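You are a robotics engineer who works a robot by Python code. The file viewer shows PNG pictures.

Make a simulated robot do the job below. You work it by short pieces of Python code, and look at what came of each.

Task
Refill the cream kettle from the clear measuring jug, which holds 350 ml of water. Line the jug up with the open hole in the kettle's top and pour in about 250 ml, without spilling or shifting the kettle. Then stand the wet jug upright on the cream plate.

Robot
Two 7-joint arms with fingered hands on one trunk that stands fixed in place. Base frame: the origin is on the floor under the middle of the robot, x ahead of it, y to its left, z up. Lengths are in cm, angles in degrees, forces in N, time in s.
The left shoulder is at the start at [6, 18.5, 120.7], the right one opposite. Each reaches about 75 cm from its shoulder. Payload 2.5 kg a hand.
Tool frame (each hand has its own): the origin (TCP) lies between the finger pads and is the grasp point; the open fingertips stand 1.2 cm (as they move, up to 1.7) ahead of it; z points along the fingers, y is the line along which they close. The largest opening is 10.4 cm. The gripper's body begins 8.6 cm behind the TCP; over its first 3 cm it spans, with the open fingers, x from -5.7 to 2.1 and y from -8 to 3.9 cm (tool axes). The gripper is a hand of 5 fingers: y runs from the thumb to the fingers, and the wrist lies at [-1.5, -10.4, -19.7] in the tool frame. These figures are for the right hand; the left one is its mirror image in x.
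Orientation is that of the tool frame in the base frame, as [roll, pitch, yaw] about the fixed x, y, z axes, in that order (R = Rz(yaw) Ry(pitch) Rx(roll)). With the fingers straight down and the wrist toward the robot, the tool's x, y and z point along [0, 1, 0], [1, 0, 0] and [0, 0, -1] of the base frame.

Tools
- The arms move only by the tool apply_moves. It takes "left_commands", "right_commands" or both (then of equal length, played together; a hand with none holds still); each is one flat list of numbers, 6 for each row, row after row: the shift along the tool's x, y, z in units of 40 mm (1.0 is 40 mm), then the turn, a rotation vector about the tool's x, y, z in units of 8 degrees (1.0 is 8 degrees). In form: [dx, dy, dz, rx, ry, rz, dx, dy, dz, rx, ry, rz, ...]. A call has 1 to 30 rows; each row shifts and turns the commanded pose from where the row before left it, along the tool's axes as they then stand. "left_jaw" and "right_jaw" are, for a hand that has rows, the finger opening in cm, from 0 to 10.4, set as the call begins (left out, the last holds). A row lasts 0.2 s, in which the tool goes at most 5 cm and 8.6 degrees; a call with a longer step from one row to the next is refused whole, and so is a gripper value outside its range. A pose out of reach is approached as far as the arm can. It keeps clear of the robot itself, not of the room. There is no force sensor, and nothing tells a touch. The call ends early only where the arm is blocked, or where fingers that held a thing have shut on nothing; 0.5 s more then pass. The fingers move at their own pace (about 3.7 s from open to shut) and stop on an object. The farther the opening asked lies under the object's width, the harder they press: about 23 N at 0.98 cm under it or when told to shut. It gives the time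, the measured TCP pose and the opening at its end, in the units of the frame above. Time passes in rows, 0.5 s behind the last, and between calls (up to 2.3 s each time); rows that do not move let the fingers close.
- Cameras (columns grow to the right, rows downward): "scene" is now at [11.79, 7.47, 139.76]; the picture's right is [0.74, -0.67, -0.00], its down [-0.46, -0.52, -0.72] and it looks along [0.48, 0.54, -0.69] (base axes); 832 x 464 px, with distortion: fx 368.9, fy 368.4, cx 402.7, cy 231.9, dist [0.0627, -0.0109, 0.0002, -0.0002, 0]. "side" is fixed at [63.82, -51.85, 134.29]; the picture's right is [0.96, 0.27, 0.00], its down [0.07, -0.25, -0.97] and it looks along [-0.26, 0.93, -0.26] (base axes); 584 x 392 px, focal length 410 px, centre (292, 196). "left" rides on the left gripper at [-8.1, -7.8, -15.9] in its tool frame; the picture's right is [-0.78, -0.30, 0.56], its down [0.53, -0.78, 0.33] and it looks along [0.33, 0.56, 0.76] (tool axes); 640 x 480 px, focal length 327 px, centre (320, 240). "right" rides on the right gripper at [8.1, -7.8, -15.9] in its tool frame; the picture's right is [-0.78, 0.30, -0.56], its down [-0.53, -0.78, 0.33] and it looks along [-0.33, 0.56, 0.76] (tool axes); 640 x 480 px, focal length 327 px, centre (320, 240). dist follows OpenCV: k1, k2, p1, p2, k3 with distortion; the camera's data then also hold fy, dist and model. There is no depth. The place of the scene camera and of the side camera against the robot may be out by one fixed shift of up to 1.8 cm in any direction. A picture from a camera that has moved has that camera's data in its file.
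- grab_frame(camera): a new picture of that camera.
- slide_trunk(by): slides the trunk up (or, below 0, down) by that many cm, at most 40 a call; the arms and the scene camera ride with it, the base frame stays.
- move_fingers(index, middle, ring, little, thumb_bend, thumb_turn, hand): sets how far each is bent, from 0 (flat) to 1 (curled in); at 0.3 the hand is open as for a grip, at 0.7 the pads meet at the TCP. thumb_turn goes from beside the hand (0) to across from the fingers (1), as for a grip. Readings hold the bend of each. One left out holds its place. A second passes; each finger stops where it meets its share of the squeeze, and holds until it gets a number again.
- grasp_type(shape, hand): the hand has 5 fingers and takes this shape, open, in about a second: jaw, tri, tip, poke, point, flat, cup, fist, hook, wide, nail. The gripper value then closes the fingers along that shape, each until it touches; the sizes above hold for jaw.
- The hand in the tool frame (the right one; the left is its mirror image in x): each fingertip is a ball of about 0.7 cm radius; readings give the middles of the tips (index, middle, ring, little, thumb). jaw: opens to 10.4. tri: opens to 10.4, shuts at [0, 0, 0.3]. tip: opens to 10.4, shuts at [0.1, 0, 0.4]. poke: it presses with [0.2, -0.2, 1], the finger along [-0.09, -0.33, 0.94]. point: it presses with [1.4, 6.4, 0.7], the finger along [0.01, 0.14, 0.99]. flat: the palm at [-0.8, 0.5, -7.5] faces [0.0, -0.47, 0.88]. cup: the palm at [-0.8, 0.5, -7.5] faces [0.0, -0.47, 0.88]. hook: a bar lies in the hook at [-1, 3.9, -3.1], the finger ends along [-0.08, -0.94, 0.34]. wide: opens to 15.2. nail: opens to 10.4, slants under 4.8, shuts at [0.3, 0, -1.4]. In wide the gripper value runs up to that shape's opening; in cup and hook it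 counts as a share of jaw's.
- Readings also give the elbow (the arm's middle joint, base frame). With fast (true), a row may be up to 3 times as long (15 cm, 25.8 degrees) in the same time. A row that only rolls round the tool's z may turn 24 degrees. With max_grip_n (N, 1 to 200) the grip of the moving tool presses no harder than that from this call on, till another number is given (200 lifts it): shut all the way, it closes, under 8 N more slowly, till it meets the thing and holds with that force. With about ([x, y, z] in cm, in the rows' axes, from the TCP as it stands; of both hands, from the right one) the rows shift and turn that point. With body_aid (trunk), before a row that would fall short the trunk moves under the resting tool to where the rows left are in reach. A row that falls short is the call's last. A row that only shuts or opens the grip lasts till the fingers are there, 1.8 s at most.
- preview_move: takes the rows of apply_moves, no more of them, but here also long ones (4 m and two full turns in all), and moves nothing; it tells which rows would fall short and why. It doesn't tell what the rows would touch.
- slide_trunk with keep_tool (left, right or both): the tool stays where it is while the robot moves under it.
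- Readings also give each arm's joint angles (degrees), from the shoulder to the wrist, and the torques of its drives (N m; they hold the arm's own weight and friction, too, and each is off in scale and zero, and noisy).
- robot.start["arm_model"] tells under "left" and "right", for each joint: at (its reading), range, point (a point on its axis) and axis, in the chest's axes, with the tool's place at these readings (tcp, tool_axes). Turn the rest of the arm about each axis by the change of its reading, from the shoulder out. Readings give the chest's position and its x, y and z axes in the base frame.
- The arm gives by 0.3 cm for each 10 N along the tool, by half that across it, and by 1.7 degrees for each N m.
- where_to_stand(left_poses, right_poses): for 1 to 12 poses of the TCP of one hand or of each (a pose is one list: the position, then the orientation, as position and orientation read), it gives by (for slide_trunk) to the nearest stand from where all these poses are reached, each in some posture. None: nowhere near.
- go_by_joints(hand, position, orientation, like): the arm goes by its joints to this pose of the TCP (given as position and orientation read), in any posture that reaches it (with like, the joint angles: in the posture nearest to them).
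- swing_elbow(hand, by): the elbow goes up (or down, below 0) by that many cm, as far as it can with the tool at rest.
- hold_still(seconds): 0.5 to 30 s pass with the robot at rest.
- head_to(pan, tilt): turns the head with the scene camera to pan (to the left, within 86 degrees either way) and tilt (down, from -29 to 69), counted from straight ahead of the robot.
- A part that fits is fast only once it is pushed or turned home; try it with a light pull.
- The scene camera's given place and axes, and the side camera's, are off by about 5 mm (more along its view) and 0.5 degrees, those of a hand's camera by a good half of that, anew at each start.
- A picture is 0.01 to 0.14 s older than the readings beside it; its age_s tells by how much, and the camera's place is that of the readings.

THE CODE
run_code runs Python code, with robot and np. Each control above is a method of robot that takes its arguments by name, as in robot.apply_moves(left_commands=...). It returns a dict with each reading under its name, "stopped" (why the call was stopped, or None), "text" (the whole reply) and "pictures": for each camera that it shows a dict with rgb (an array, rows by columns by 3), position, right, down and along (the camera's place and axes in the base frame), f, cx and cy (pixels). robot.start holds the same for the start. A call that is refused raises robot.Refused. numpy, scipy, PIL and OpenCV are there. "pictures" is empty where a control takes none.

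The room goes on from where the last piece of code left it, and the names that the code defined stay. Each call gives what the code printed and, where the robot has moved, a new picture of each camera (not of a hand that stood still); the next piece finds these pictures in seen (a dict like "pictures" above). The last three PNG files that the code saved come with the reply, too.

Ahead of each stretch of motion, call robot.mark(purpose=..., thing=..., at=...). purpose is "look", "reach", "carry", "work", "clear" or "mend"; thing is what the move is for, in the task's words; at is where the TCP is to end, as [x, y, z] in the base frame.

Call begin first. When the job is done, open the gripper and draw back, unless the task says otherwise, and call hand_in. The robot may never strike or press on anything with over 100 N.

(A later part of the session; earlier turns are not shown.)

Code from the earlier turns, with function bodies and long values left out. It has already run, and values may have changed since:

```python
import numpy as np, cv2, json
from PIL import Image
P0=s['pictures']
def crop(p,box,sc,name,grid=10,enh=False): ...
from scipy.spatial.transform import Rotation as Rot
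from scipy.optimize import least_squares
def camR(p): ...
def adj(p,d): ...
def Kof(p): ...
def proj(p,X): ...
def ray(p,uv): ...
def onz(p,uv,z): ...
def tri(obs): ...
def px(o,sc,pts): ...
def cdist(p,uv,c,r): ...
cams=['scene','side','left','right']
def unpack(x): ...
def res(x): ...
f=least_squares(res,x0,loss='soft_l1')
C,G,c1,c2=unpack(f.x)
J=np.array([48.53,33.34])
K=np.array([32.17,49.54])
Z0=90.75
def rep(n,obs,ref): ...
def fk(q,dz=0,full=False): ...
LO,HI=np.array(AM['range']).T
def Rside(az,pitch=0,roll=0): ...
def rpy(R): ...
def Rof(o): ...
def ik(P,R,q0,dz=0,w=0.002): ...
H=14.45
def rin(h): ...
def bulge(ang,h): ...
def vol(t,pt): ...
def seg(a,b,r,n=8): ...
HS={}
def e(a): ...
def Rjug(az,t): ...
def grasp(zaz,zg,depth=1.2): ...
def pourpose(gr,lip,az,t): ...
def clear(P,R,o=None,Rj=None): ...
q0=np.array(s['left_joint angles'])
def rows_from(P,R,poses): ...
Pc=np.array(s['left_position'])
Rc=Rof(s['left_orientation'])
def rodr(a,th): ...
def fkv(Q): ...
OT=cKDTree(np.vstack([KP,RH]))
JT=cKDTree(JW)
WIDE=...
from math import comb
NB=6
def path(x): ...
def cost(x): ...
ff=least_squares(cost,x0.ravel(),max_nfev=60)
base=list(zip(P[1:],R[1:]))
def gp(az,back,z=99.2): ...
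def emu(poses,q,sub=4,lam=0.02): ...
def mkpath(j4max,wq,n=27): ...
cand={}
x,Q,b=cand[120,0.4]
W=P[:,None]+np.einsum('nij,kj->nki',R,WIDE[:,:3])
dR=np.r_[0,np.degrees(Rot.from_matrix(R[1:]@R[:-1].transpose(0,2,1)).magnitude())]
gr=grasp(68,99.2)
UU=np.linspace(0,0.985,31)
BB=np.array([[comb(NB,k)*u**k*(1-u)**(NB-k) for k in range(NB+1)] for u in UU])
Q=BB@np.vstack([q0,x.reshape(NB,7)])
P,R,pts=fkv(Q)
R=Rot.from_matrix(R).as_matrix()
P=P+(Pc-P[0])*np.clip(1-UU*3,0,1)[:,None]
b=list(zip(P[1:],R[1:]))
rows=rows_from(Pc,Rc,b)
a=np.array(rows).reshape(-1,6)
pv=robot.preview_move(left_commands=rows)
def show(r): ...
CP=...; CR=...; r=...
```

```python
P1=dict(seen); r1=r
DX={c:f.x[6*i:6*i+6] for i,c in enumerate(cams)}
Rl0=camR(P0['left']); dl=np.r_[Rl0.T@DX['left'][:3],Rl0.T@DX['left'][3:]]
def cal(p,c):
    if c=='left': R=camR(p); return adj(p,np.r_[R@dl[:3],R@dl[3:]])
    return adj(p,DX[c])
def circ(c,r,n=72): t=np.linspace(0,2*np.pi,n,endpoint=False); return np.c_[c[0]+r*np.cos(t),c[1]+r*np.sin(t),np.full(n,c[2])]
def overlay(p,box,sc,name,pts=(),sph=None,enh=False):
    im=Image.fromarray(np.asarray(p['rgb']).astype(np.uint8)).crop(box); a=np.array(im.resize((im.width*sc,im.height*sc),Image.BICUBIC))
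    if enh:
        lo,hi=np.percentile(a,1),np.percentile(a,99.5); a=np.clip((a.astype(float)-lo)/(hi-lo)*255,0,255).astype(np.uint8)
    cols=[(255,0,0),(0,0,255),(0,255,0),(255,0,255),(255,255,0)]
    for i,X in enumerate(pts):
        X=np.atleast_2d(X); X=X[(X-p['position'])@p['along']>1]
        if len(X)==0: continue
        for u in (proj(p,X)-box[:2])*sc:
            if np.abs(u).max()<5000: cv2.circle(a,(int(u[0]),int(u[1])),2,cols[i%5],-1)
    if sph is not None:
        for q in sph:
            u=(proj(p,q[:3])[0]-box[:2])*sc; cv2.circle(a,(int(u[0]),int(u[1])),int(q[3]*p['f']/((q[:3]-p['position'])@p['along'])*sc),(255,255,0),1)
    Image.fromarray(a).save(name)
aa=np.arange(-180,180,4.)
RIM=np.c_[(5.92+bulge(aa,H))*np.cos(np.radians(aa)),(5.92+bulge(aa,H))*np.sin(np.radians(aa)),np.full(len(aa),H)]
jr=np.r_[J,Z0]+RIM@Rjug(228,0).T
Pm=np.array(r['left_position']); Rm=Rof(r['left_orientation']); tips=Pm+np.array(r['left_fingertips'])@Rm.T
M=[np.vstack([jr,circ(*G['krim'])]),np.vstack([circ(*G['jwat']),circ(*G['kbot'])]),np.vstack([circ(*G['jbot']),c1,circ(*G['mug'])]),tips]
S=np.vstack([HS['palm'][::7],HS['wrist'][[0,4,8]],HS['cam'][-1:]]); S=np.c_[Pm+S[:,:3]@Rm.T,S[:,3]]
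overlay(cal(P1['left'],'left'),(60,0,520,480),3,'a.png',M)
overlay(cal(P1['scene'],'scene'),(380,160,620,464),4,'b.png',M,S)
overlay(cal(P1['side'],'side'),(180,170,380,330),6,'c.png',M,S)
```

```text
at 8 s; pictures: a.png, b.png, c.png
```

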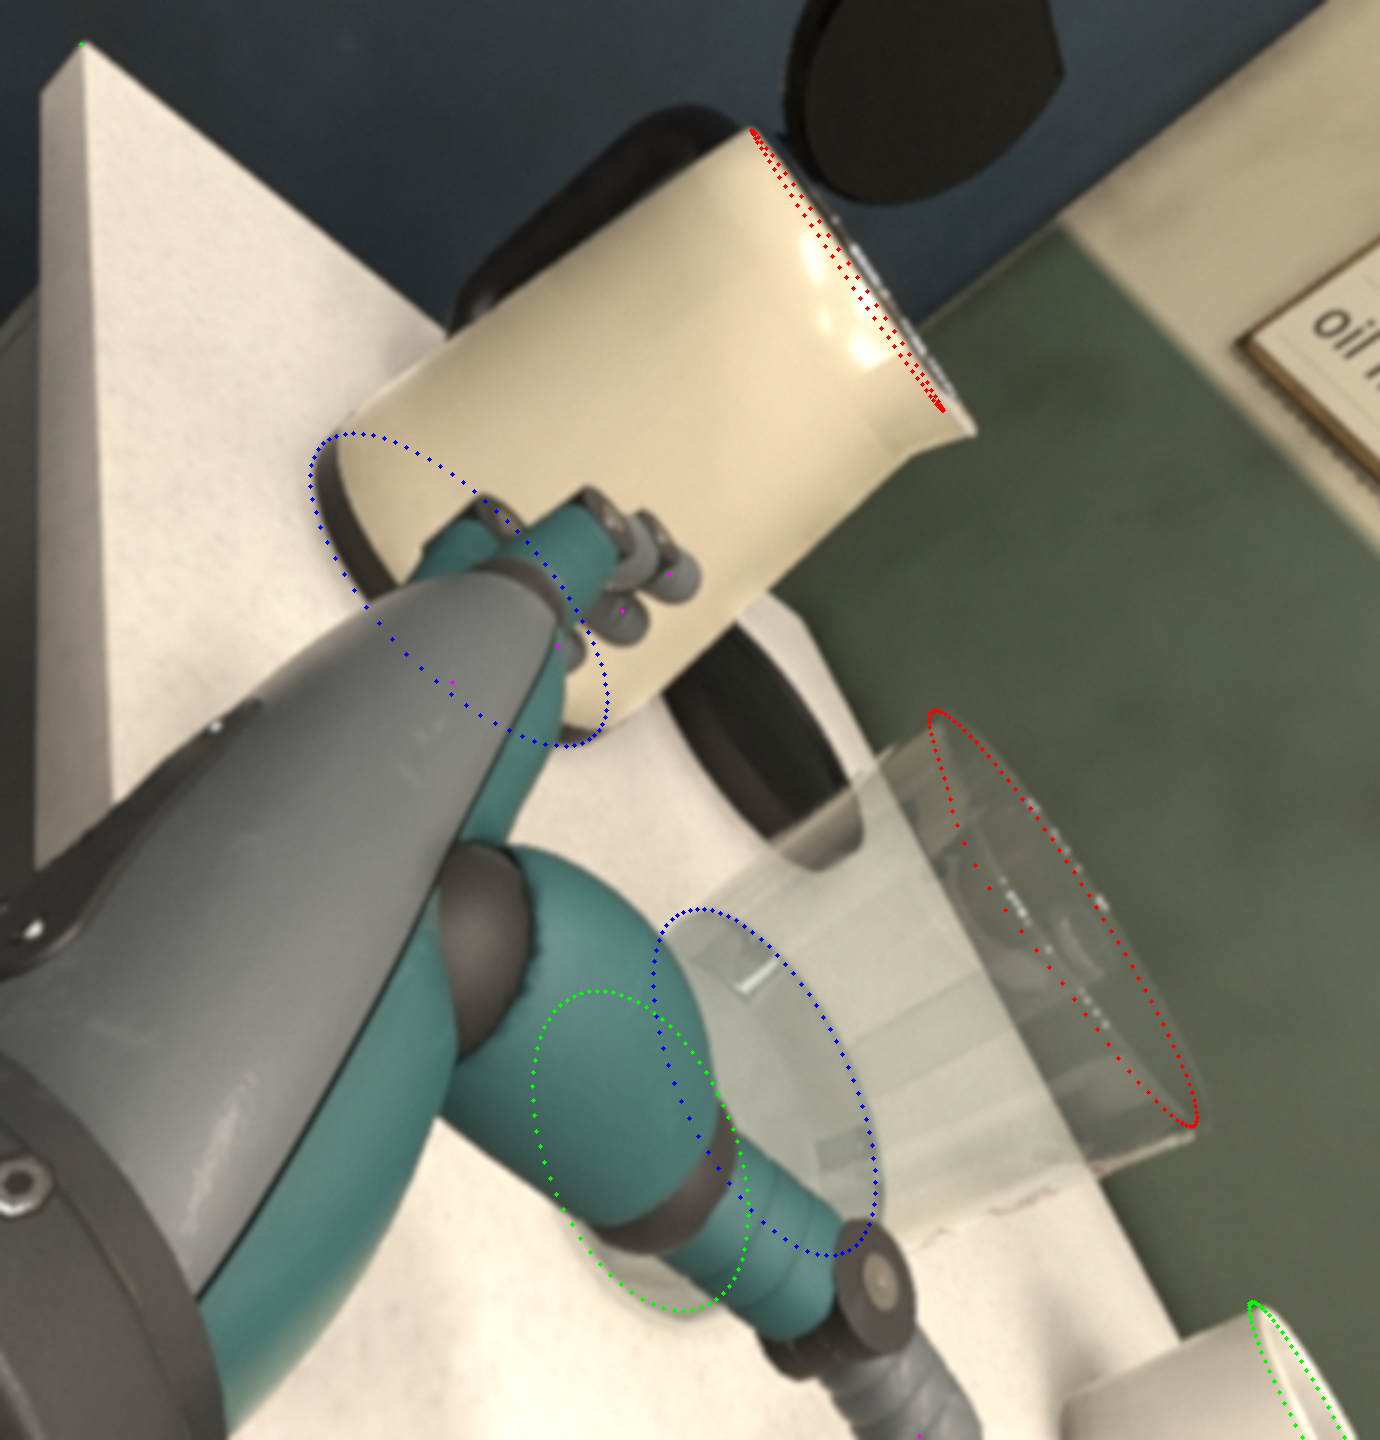

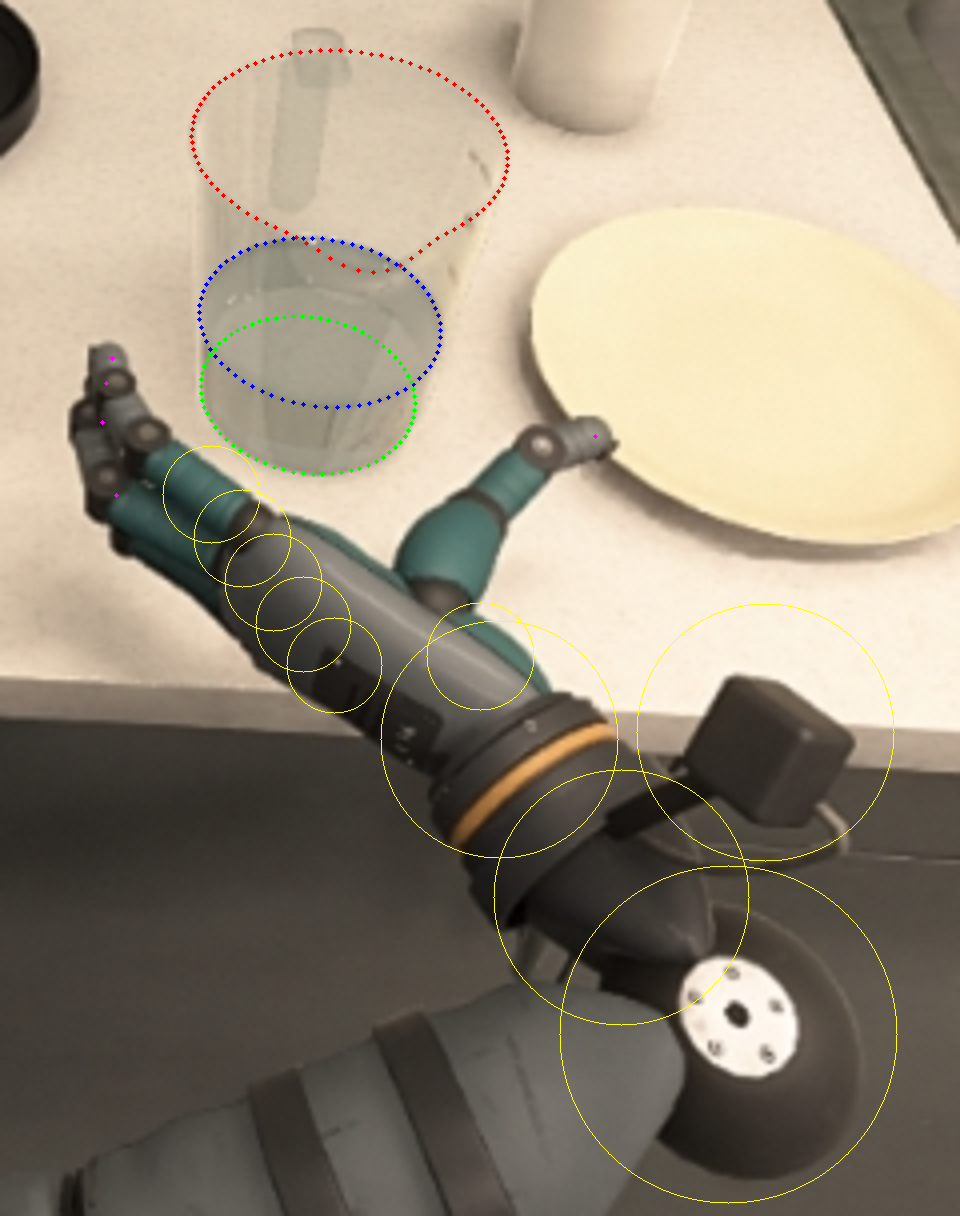

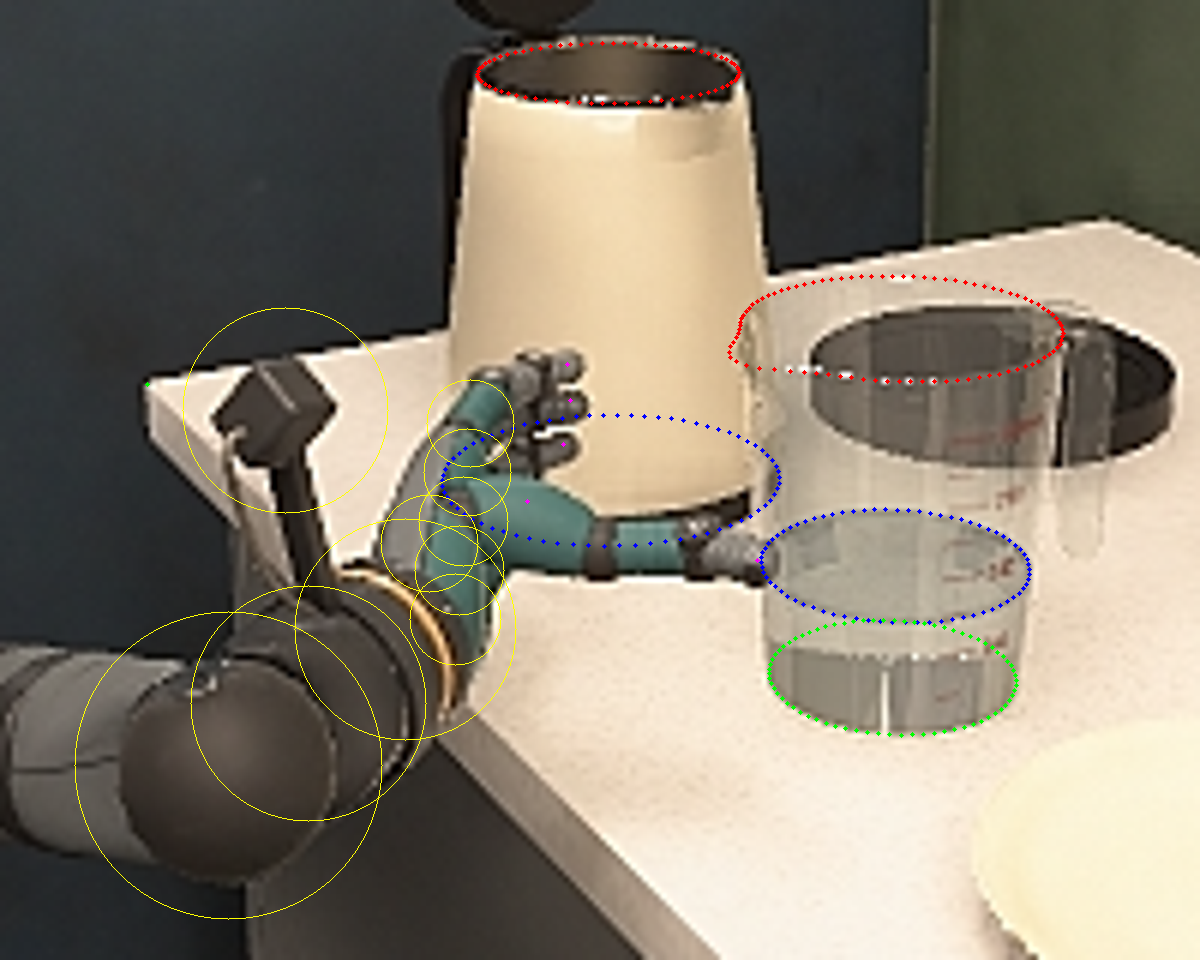

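```python
def ontool(p,uv,P,R,x0):
    o=R.T@(p['position']-P); d=ray(p,uv)@R; return o+d*((x0-o[0])/d[:,0])[:,None]
sc1=cal(P1['scene'],'scene')
print('thumb',ontool(sc1,px((380,160),4,[(440,605),(450,555),(487,508),(545,452),(595,437)]),Pm,Rm,0))
print('thumb inner edge',ontool(sc1,px((380,160),4,[(395,570),(403,540),(425,513),(468,490),(517,447),(580,417)]),Pm,Rm,0))
print('index',ontool(sc1,px((380,160),4,[(252,522),(147,438),(116,385),(108,358)]),Pm,Rm,-1))
print('palm edge',ontool(sc1,px((380,160),4,[(290,515),(340,535),(395,572)]),Pm,Rm,-1))
l0=cal(P0['left'],'left'); l1=cal(P1['left'],'left')
print('wide thumb from hand cam',ontool(l1,px((60,0),3,[(520,845),(630,900),(700,1010),(725,1120),(840,1220)]),Pm,Rm,-0.7))
# the jug as it would lie in the hand, drawn on the start picture (jaw, open 10.4)
for dep,n in ((0.0,'a.png'),(1.0,'b.png')):
    t=np.linspace(0,2*np.pi,120)
    X=[Pc+np.c_[np.full(120,xx),5.55*np.cos(t),5.55*np.sin(t)-dep]@Rc.T for xx in (0,-0.8)]
    overlay(l0,(120,150,460,470),3,n,X)
```

```text
thumb [[ 0.   -3.03 -9.14]
 [ 0.   -3.39 -7.24]
 [ 0.   -4.63 -5.2 ]
 [ 0.   -6.67 -2.53]
 [ 0.   -8.4  -1.57]]
thumb inner edge [[ 0.   -1.66 -8.11]
 [ 0.   -1.92 -6.93]
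 [ 0.   -2.63 -5.75]
 [ 0.   -4.04 -4.58]
 [ 0.   -5.75 -2.48]
 [ 0.   -7.97 -0.77]]
index [[-1.    2.97 -7.79]
 [-1.    6.61 -5.07]
 [-1.    7.91 -3.01]
 [-1.    8.34 -1.86]]
palm edge [[-1.    1.8  -7.31]
 [-1.    0.22 -7.8 ]
 [-1.   -1.47 -8.86]]
wide thumb from hand cam [[-0.7  -1.07 -7.99]
 [-0.7  -1.42 -6.03]
 [-0.7  -2.94 -5.06]
 [-0.7  -4.46 -5.15]
 [-0.7  -5.78 -3.08]]
at 8 s; pictures: a.png, b.png
```

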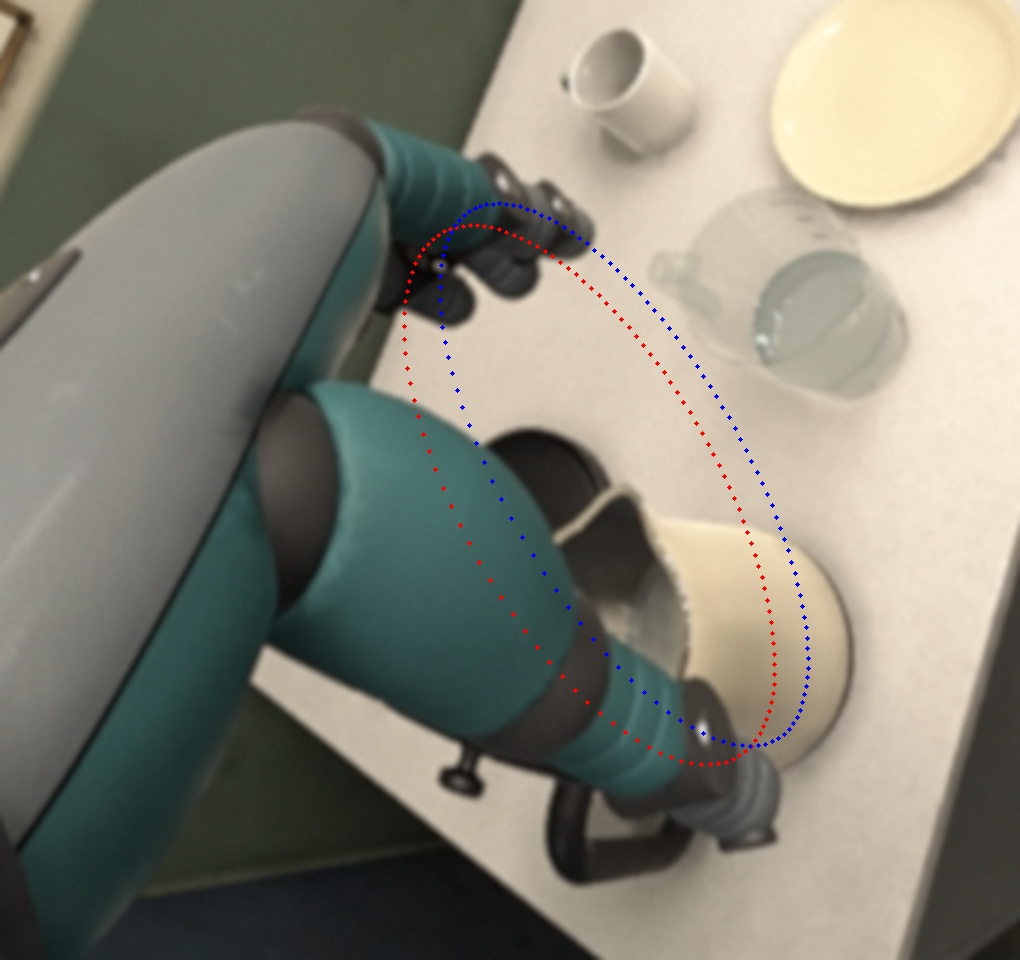

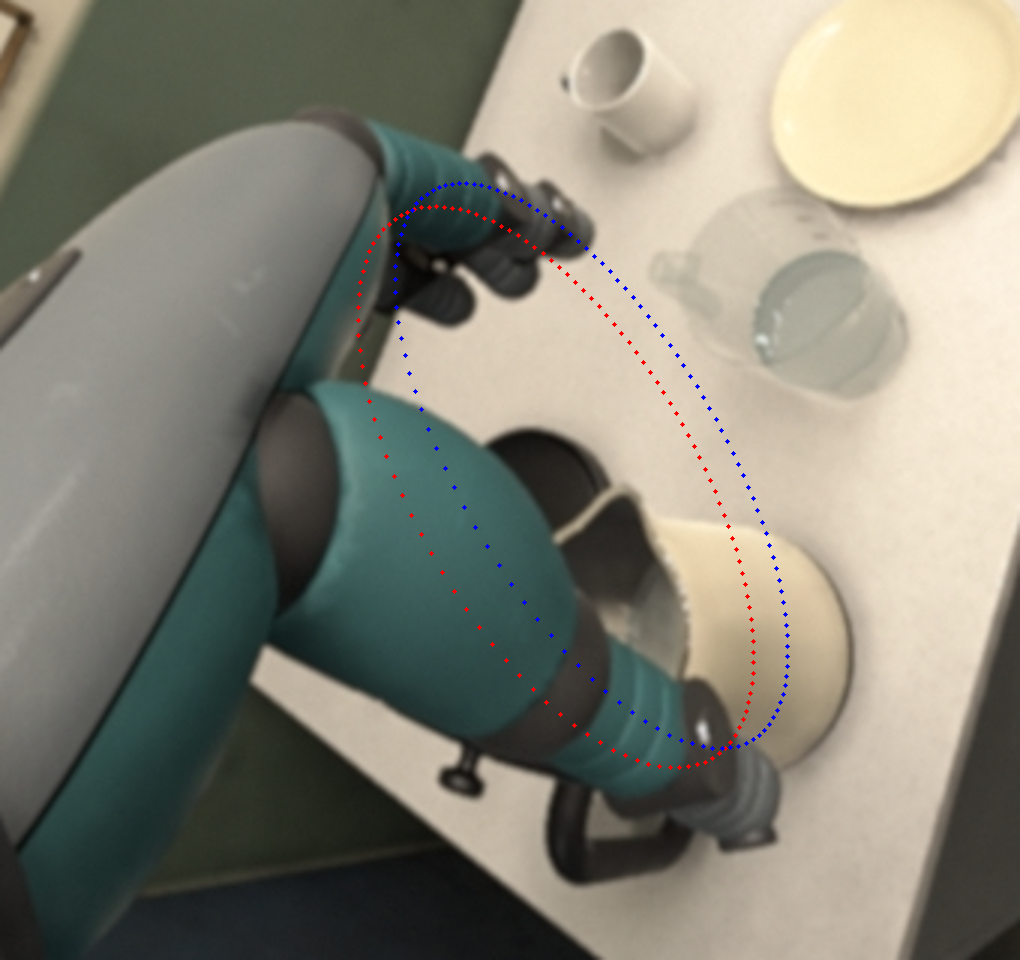

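```python
print('wide IP',[ontool(l1,px((60,0),3,[(880,1280)]),Pm,Rm,xx)[0] for xx in (-0.8,-0.95,-1.1)])
X,rr=tri([(l1,px((60,0),3,[(880,1280)])),(sc1,px((380,160),4,[(540,444)]))]); print(Rm.T@(X-Pm),rr)
print('jaw IP',[ontool(l0,px((120,150),3,[(705,725)]),Pc,Rc,xx)[0] for xx in (-0.8,-0.95,-1.1)])
print('jaw MCP',ontool(l0,px((120,150),3,[(553,685)]),Pc,Rc,0),'wide MCP',ontool(l1,px((60,0),3,[(662,1175)]),Pm,Rm,0))
print('jaw base',ontool(l0,px((120,150),3,[(285,500)]),Pc,Rc,0),'wide base',ontool(l1,px((60,0),3,[(462,950)]),Pm,Rm,0))
for n,a_,b_ in (('PIP',(606,520),(147,433)),('DIP',(655,533),(116,380))):
    X,rr=tri([(l1,px((60,0),3,[a_])),(sc1,px((380,160),4,[b_]))]); print(n,Rm.T@(X-Pm),rr)
print('jaw PIP',[ontool(l0,px((120,150),3,[(503,180)]),Pc,Rc,xx)[0] for xx in (-1.6,-1.8,-2)])
print('jaw DIP',[ontool(l0,px((120,150),3,[(562,205)]),Pc,Rc,xx)[0] for xx in (-1.3,-1.5,-1.7)])
crop(P1['side'],(100,0,240,115),8,'a.png')
crop(P0['right'],(240,160,460,440),4,'b.png')
crop(P1['scene'],(385,235,550,375),8,'c.png')
```

```text
wide IP [array([-0.8, -6.6, -2.7]), array([-0.95, -6.62, -2.98]), array([-1.1 , -6.65, -3.25])]
[-0.64 -6.47 -2.62] [array([-3.29, -2.31]), array([ 1.03, -0.58])]
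jaw IP [array([-0.8 , -5.2 , -1.44]), array([-0.95, -5.25, -1.74]), array([-1.1 , -5.3 , -2.03])]
jaw MCP [[ 0.   -4.32 -3.92]] wide MCP [[ 0.   -4.88 -5.76]]
jaw base [[ 0.   -2.23 -8.32]] wide base [[ 0.   -2.26 -8.49]]
PIP [-1.46  6.6  -5.13] [array([-1.39, -0.29]), array([ 0.26, -0.55])]
DIP [-1.29  7.91 -2.99] [array([-0.56, -0.11]), array([ 0.12, -0.24])]
jaw PIP [array([-1.6 ,  4.38, -3.59]), array([-1.8 ,  4.02, -3.97]), array([-2.  ,  3.65, -4.35])]
jaw DIP [array([-1.3 ,  5.44, -0.81]), array([-1.5 ,  5.05, -1.25]), array([-1.7 ,  4.67, -1.69])]
at 8 s; pictures: a.png, b.png, c.png
```

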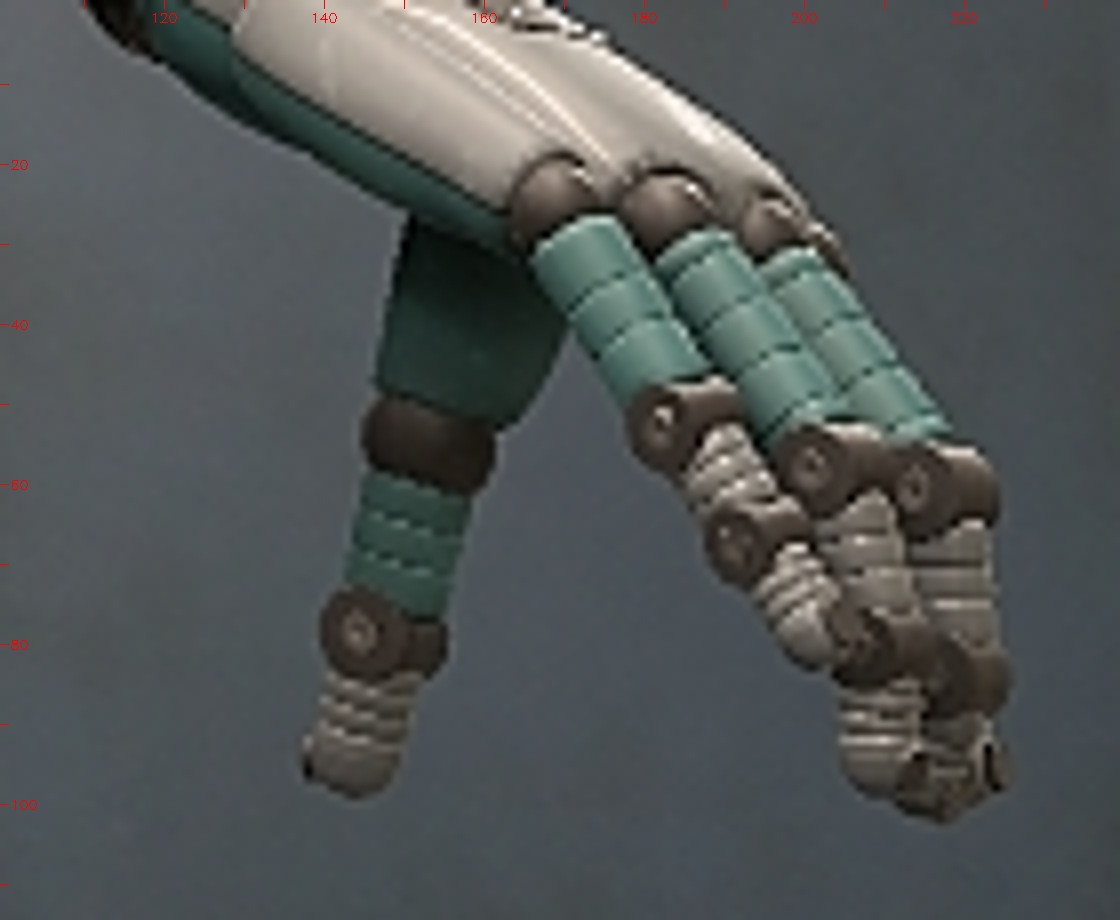

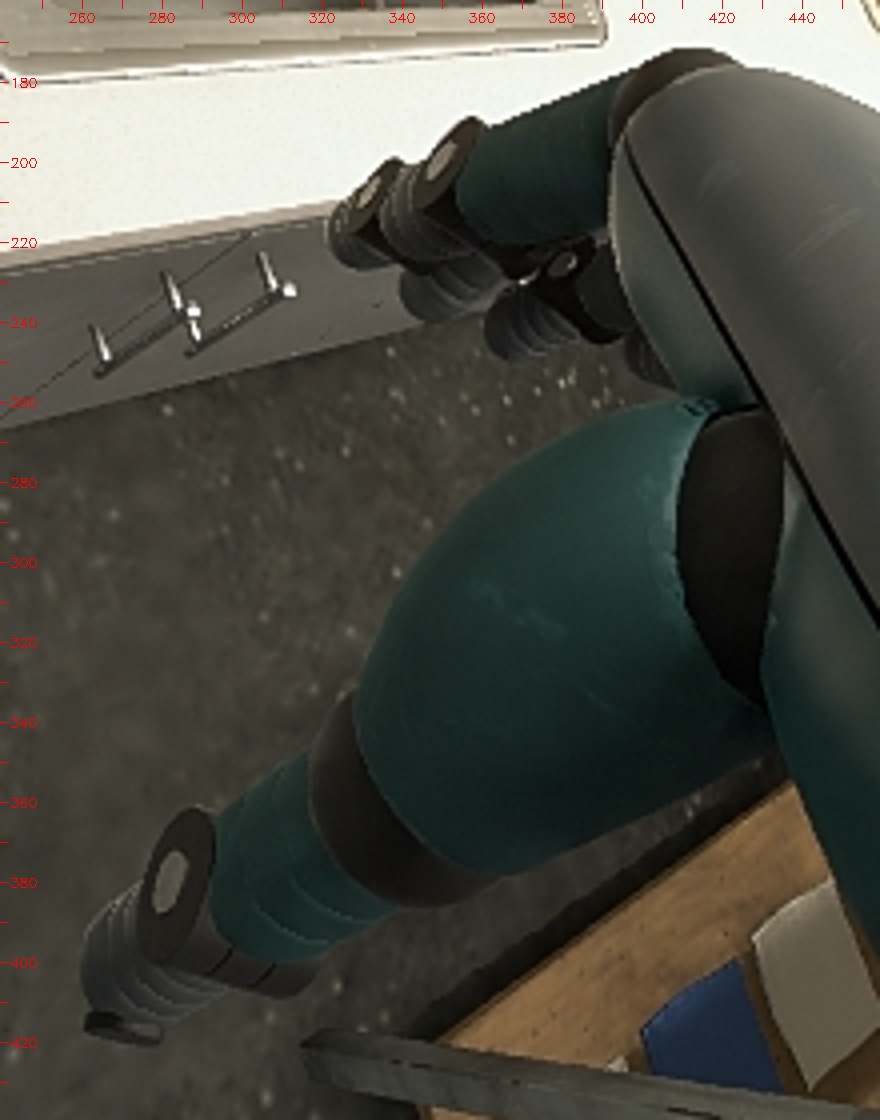

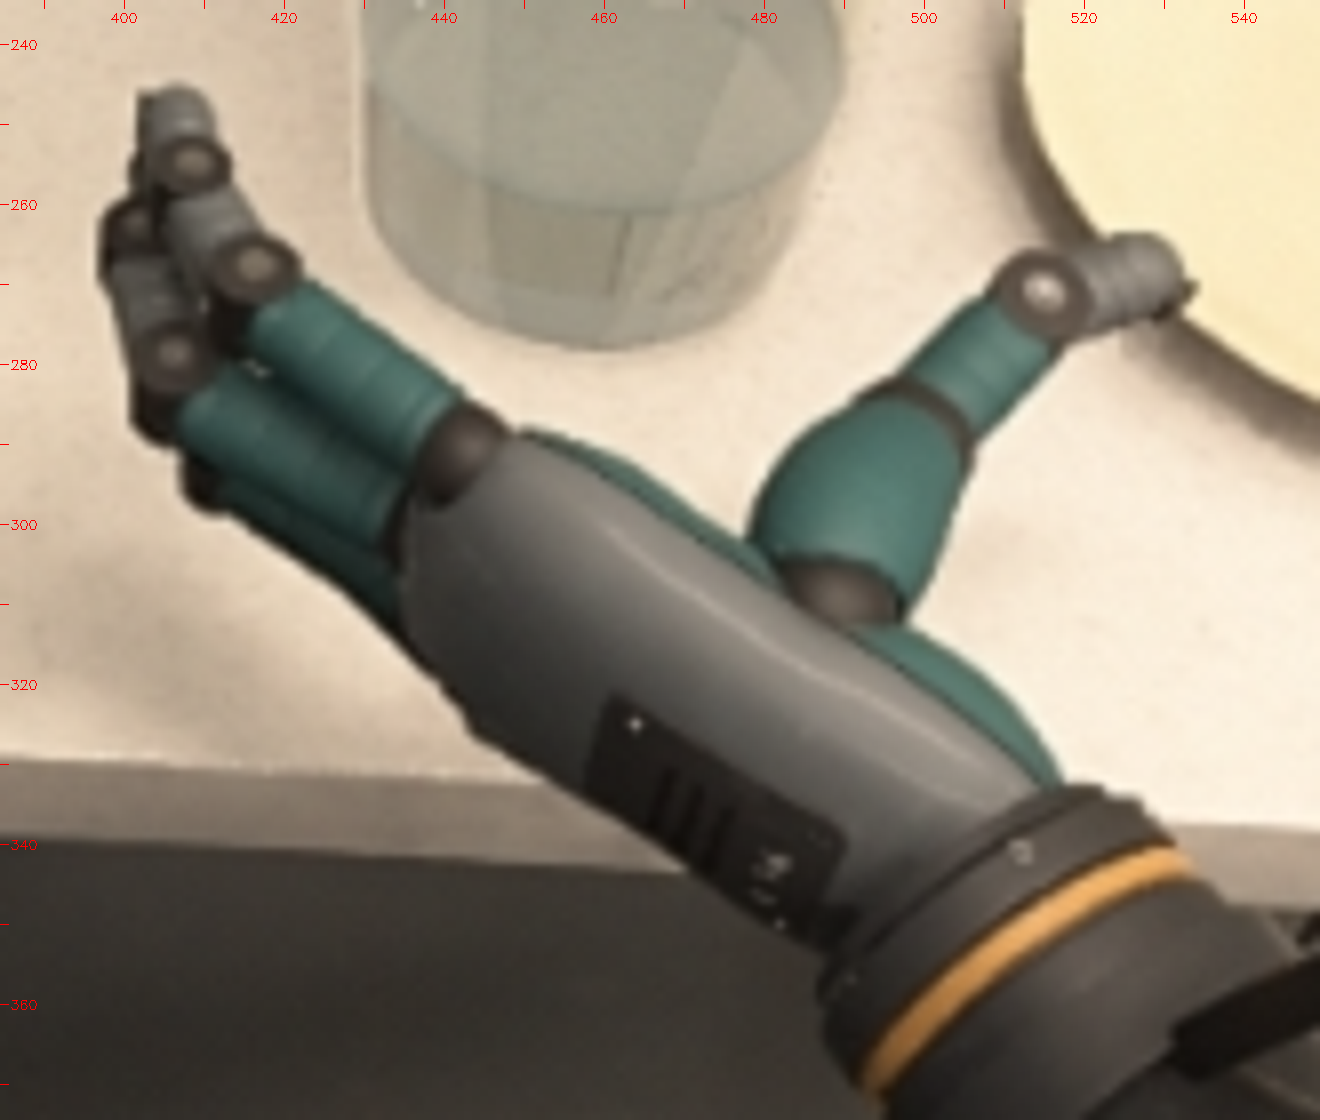

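```python
def gp2(az,y,zz,h=99.2,pitch=0):
    R=Rside(az); return np.r_[J,h]-y*R[:,1]-zz*R[:,2],R
def slerp(Ra,Rb,u): return Rot.from_rotvec(Rot.from_matrix(Rb@Ra.T).as_rotvec()*u).as_matrix()@Ra
def ease(u): return u*u*(3-2*u)
def run(poses,**kw):
    global CP,CR
    rows=rows_from(CP,CR,poses)
    pv=robot.preview_move(left_commands=rows)
    if 'every row is in reach' not in pv['text']: print('NOT RUN',pv['text']); return None
    r=robot.apply_moves(left_commands=rows,**kw); CP,CR=poses[-1]; show(r)
    print('err',np.array(r['left_position'])-CP,np.degrees(Rot.from_matrix(Rof(r['left_orientation'])@CR.T).as_rotvec()))
    return r
Pg,Rg=gp2(68,1.4,-0.4)
c0=CR.T@(np.r_[J,99.2]-CP); cE=Rg.T@(np.r_[J,99.2]-Pg); print(c0,cE,Pg)
ps=[]
for u in np.linspace(0,1,11)[1:]:
    w=ease(u); R=slerp(CR,Rg,w); c=c0+(cE-c0)*np.array([min(1,w*1.5),w**3,w])
    ps.append((np.r_[J,99.2]-R@c,R))
print(np.array([p for p,_ in ps]))
robot.mark(purpose='reach',thing='clear measuring jug',at=[float(v) for v in Pg])
r=run(ps)
```

```text
[3.04 0.43 8.65] [ 0.   1.4 -0.4] [49.98 33.19 99.2 ]
[[ 42.44  27.37 101.77]
 [ 43.17  27.65 101.47]
 [ 44.2   28.12 101.03]
 [ 45.37  28.8  100.47]
 [ 46.56  29.65  99.86]
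 [ 47.65  30.6   99.23]
 [ 48.59  31.54  99.18]
 [ 49.33  32.37  99.19]
 [ 49.8   32.96  99.2 ]
 [ 49.98  33.19  99.2 ]]
{'stopped': None, 't': 10.8, 'left_position': [50.08, 33.09, 99.08], 'left_orientation': [41.1, 89.8, 109.1], 'left_grip_width': 15.2, 'left_shape': 'wide', 'left_bend': [0.14, 0.16, 0.12, 0.01, 0.0, 1.0], 'left_fingertips': [[-0.7, 8.32, -1.57], [1.02, 8.38, -1.33], [2.81, 8.38, -1.7], [4.47, 7.53, -3.6], [0.01, -8.42, -1.52]], 'left_joint angles': [49.6, -5.5, -12.9, 28.9, 101.9, 115.7, 13.1], 'left_joint torques': [11.51, 0.31, -0.65, 3.66, -1.18, 0.15, -0.2], 'left_elbow': [27.83, 15.22, 104.95], "left joints allow a turn about the tool's z of": [30.0, -100.0], 'chest position': [0.43, -0.05, 120.63]}
err [ 0.1  -0.1  -0.12] [ 0.19  0.07 -0.  ]
at 11 s; pictures: scene, left, side
```

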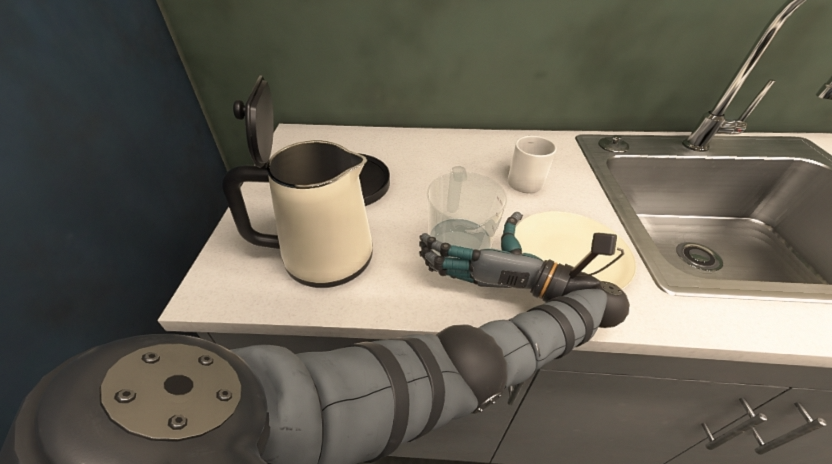

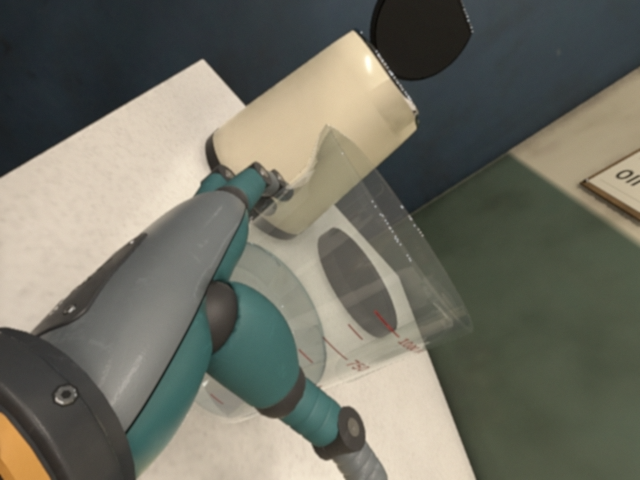

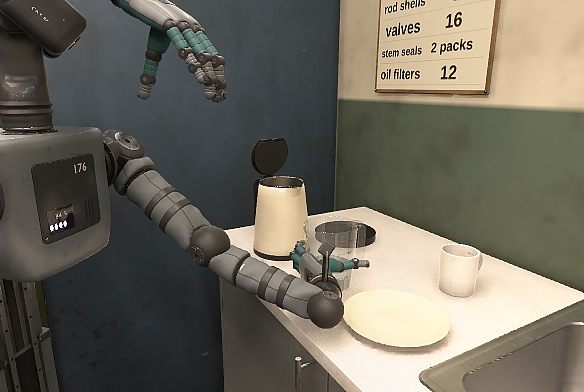

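```python
P2=dict(seen); r2=r
Pm=np.array(r['left_position']); Rm=Rof(r['left_orientation']); tips=Pm+np.array(r['left_fingertips'])@Rm.T
M=[np.vstack([jr,circ(*G['krim'])]),np.vstack([circ(*G['jwat']),circ(*G['kbot'])]),np.vstack([circ(*G['jbot']),c1]),tips]
overlay(cal(P2['left'],'left'),(170,20,500,480),3,'a.png',M)
crop(P2['left'],(180,100,490,440),4,'b.png',enh=True)
overlay(cal(P2['scene'],'scene'),(400,150,640,330),5,'c.png',M)
```

```text
at 11 s; pictures: a.png, b.png, c.png
```

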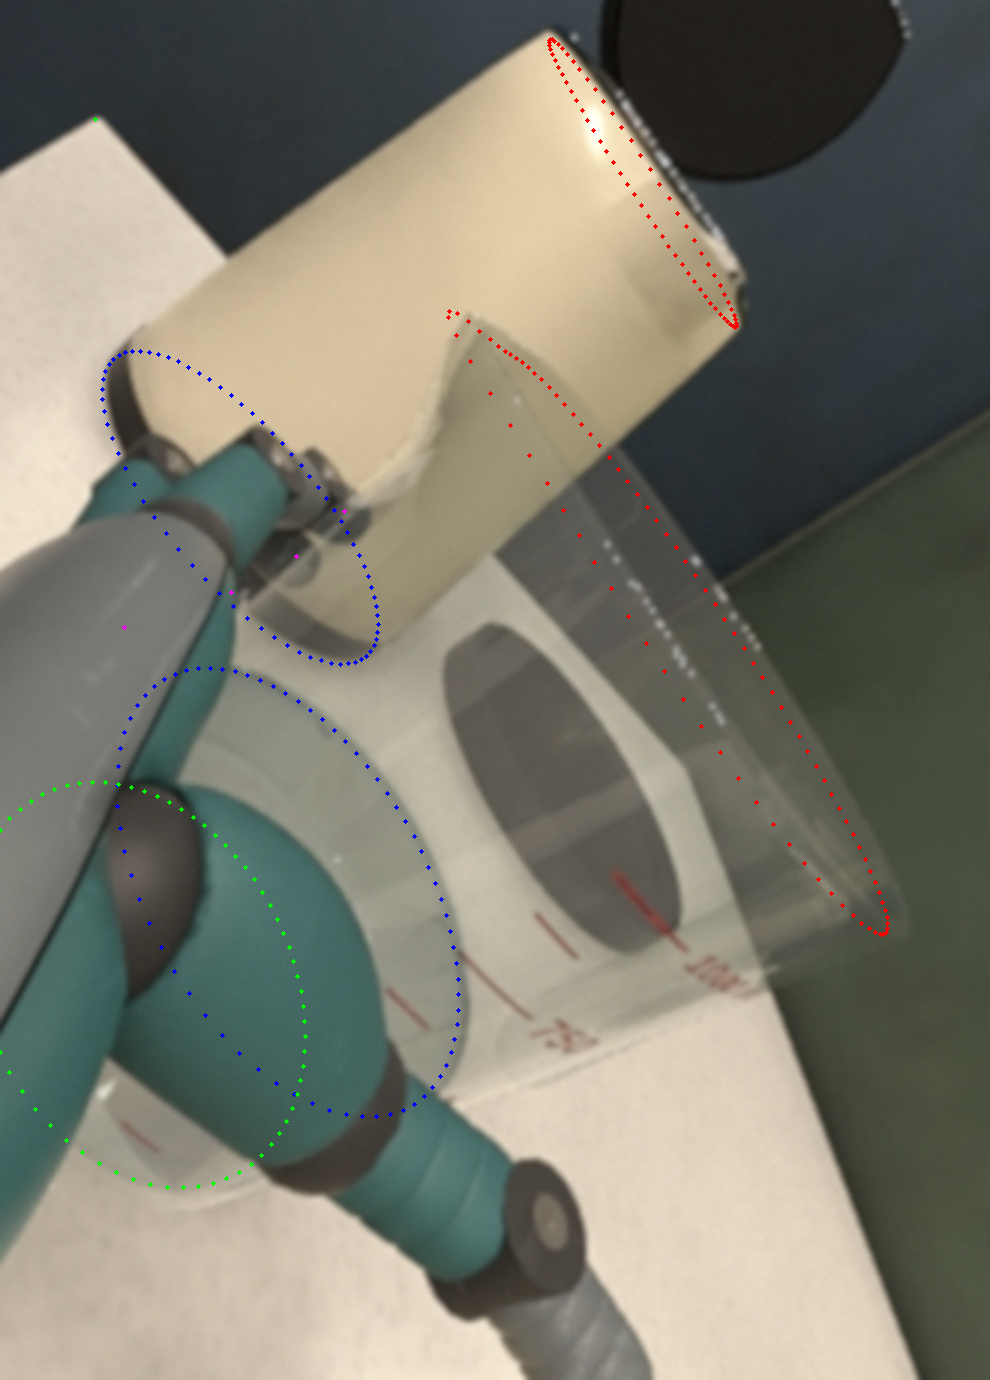

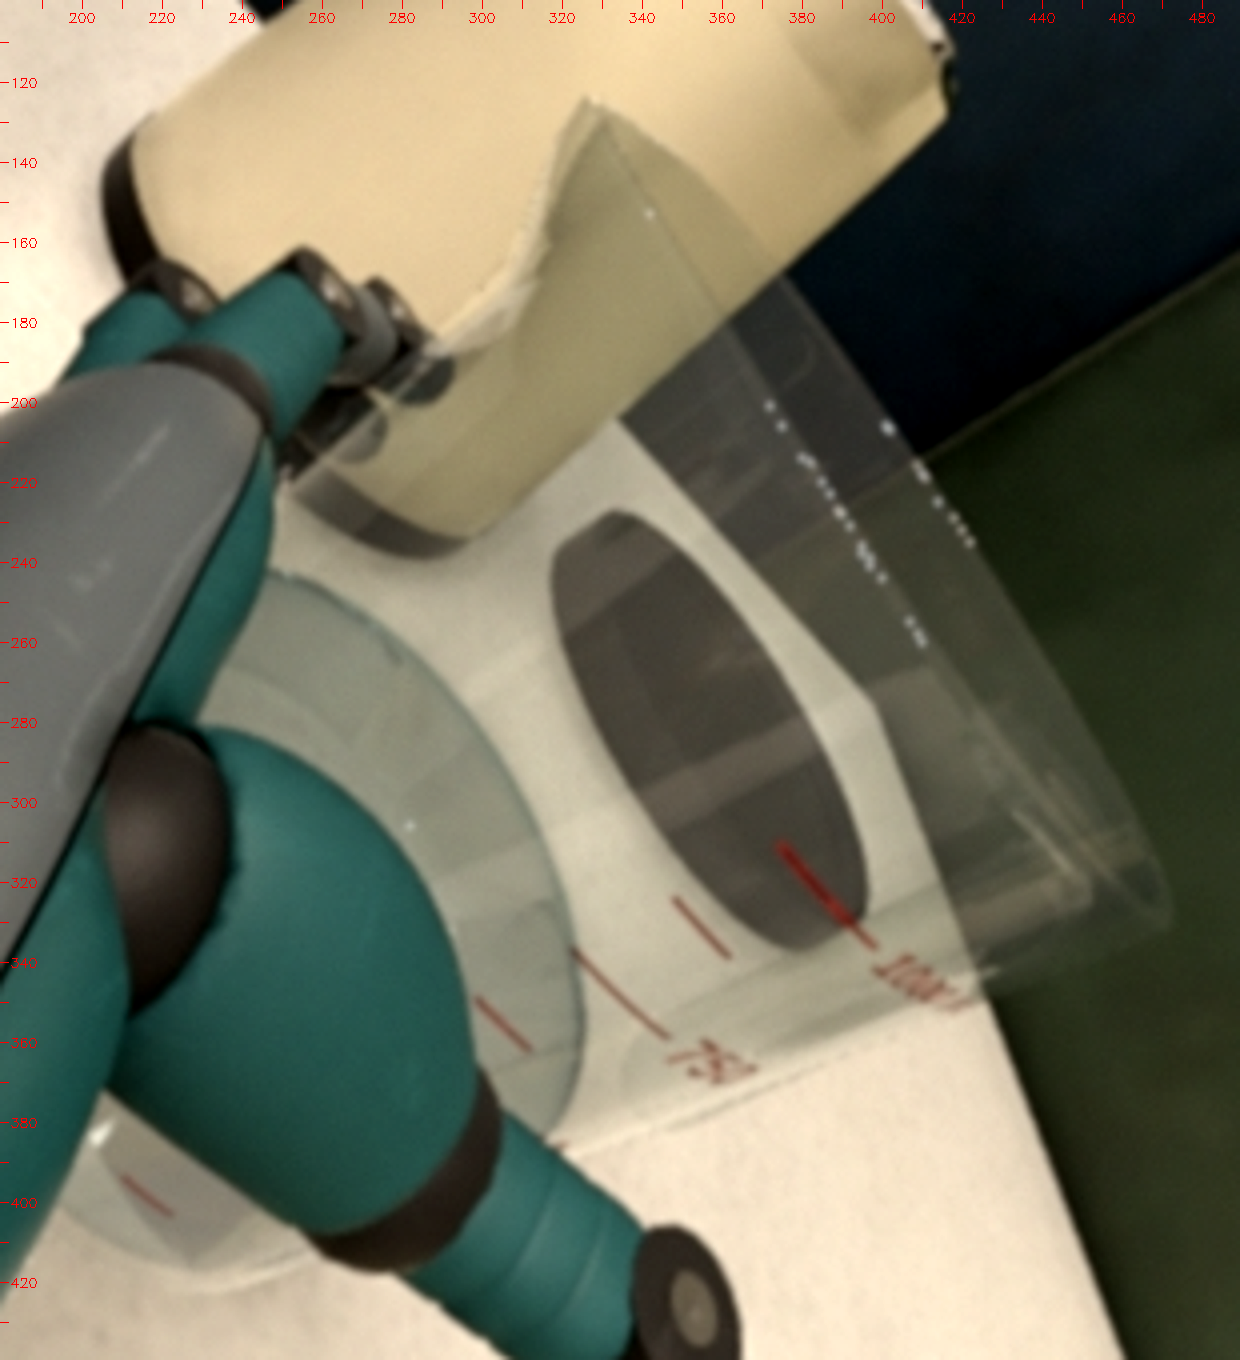

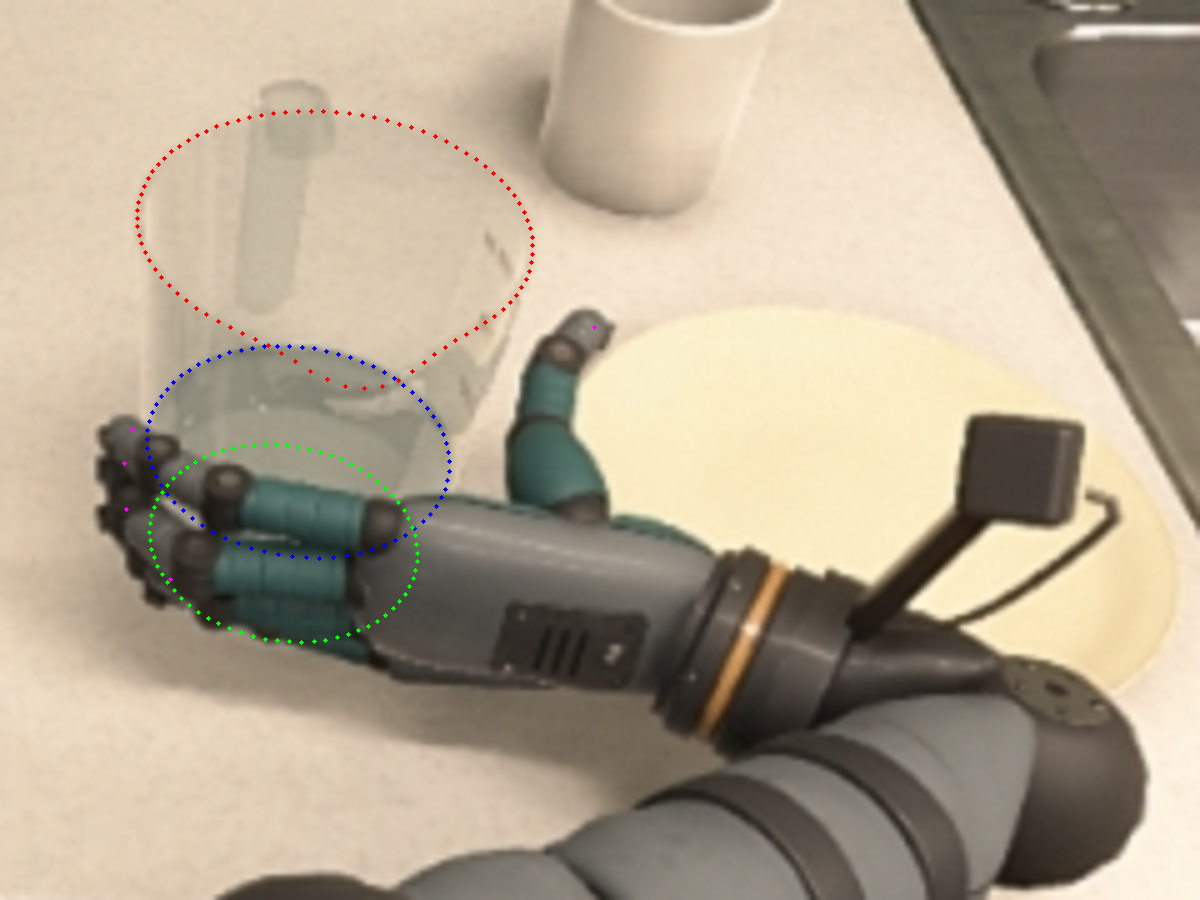

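```python
r=robot.move_fingers(hand='left',thumb_bend=0.36); show(r)
pl=robot.grab_frame(camera='left')['pictures']['left']; psn=robot.grab_frame(camera='scene')['pictures']['scene']
crop(pl,(180,100,490,480),3,'a.png'); crop(psn,(400,150,600,310),6,'b.png')
```

```text
{'stopped': None, 't': 12.2, 'left_position': [50.08, 33.09, 99.08], 'left_orientation': [8.6, 89.9, 76.5], 'left_grip_width': 12.64, 'left_shape': 'fingers', 'left_bend': [0.14, 0.16, 0.12, 0.0, 0.12, 1.0], 'left_fingertips': [[-0.61, 8.3, -1.43], [1.02, 8.38, -1.33], [2.81, 8.38, -1.7], [4.61, 7.6, -3.59], [1.78, -5.53, 0.02]], 'left_joint angles': [49.5, -5.5, -12.9, 29.0, 101.9, 115.7, 13.1], 'left_joint torques': [11.13, 0.14, -0.41, 3.15, -1.09, 0.19, -0.18], 'left_elbow': [27.83, 15.22, 104.95], 'chest position': [0.43, -0.05, 120.63]}
at 12 s; pictures: scene, left, side, a.png, b.png
```

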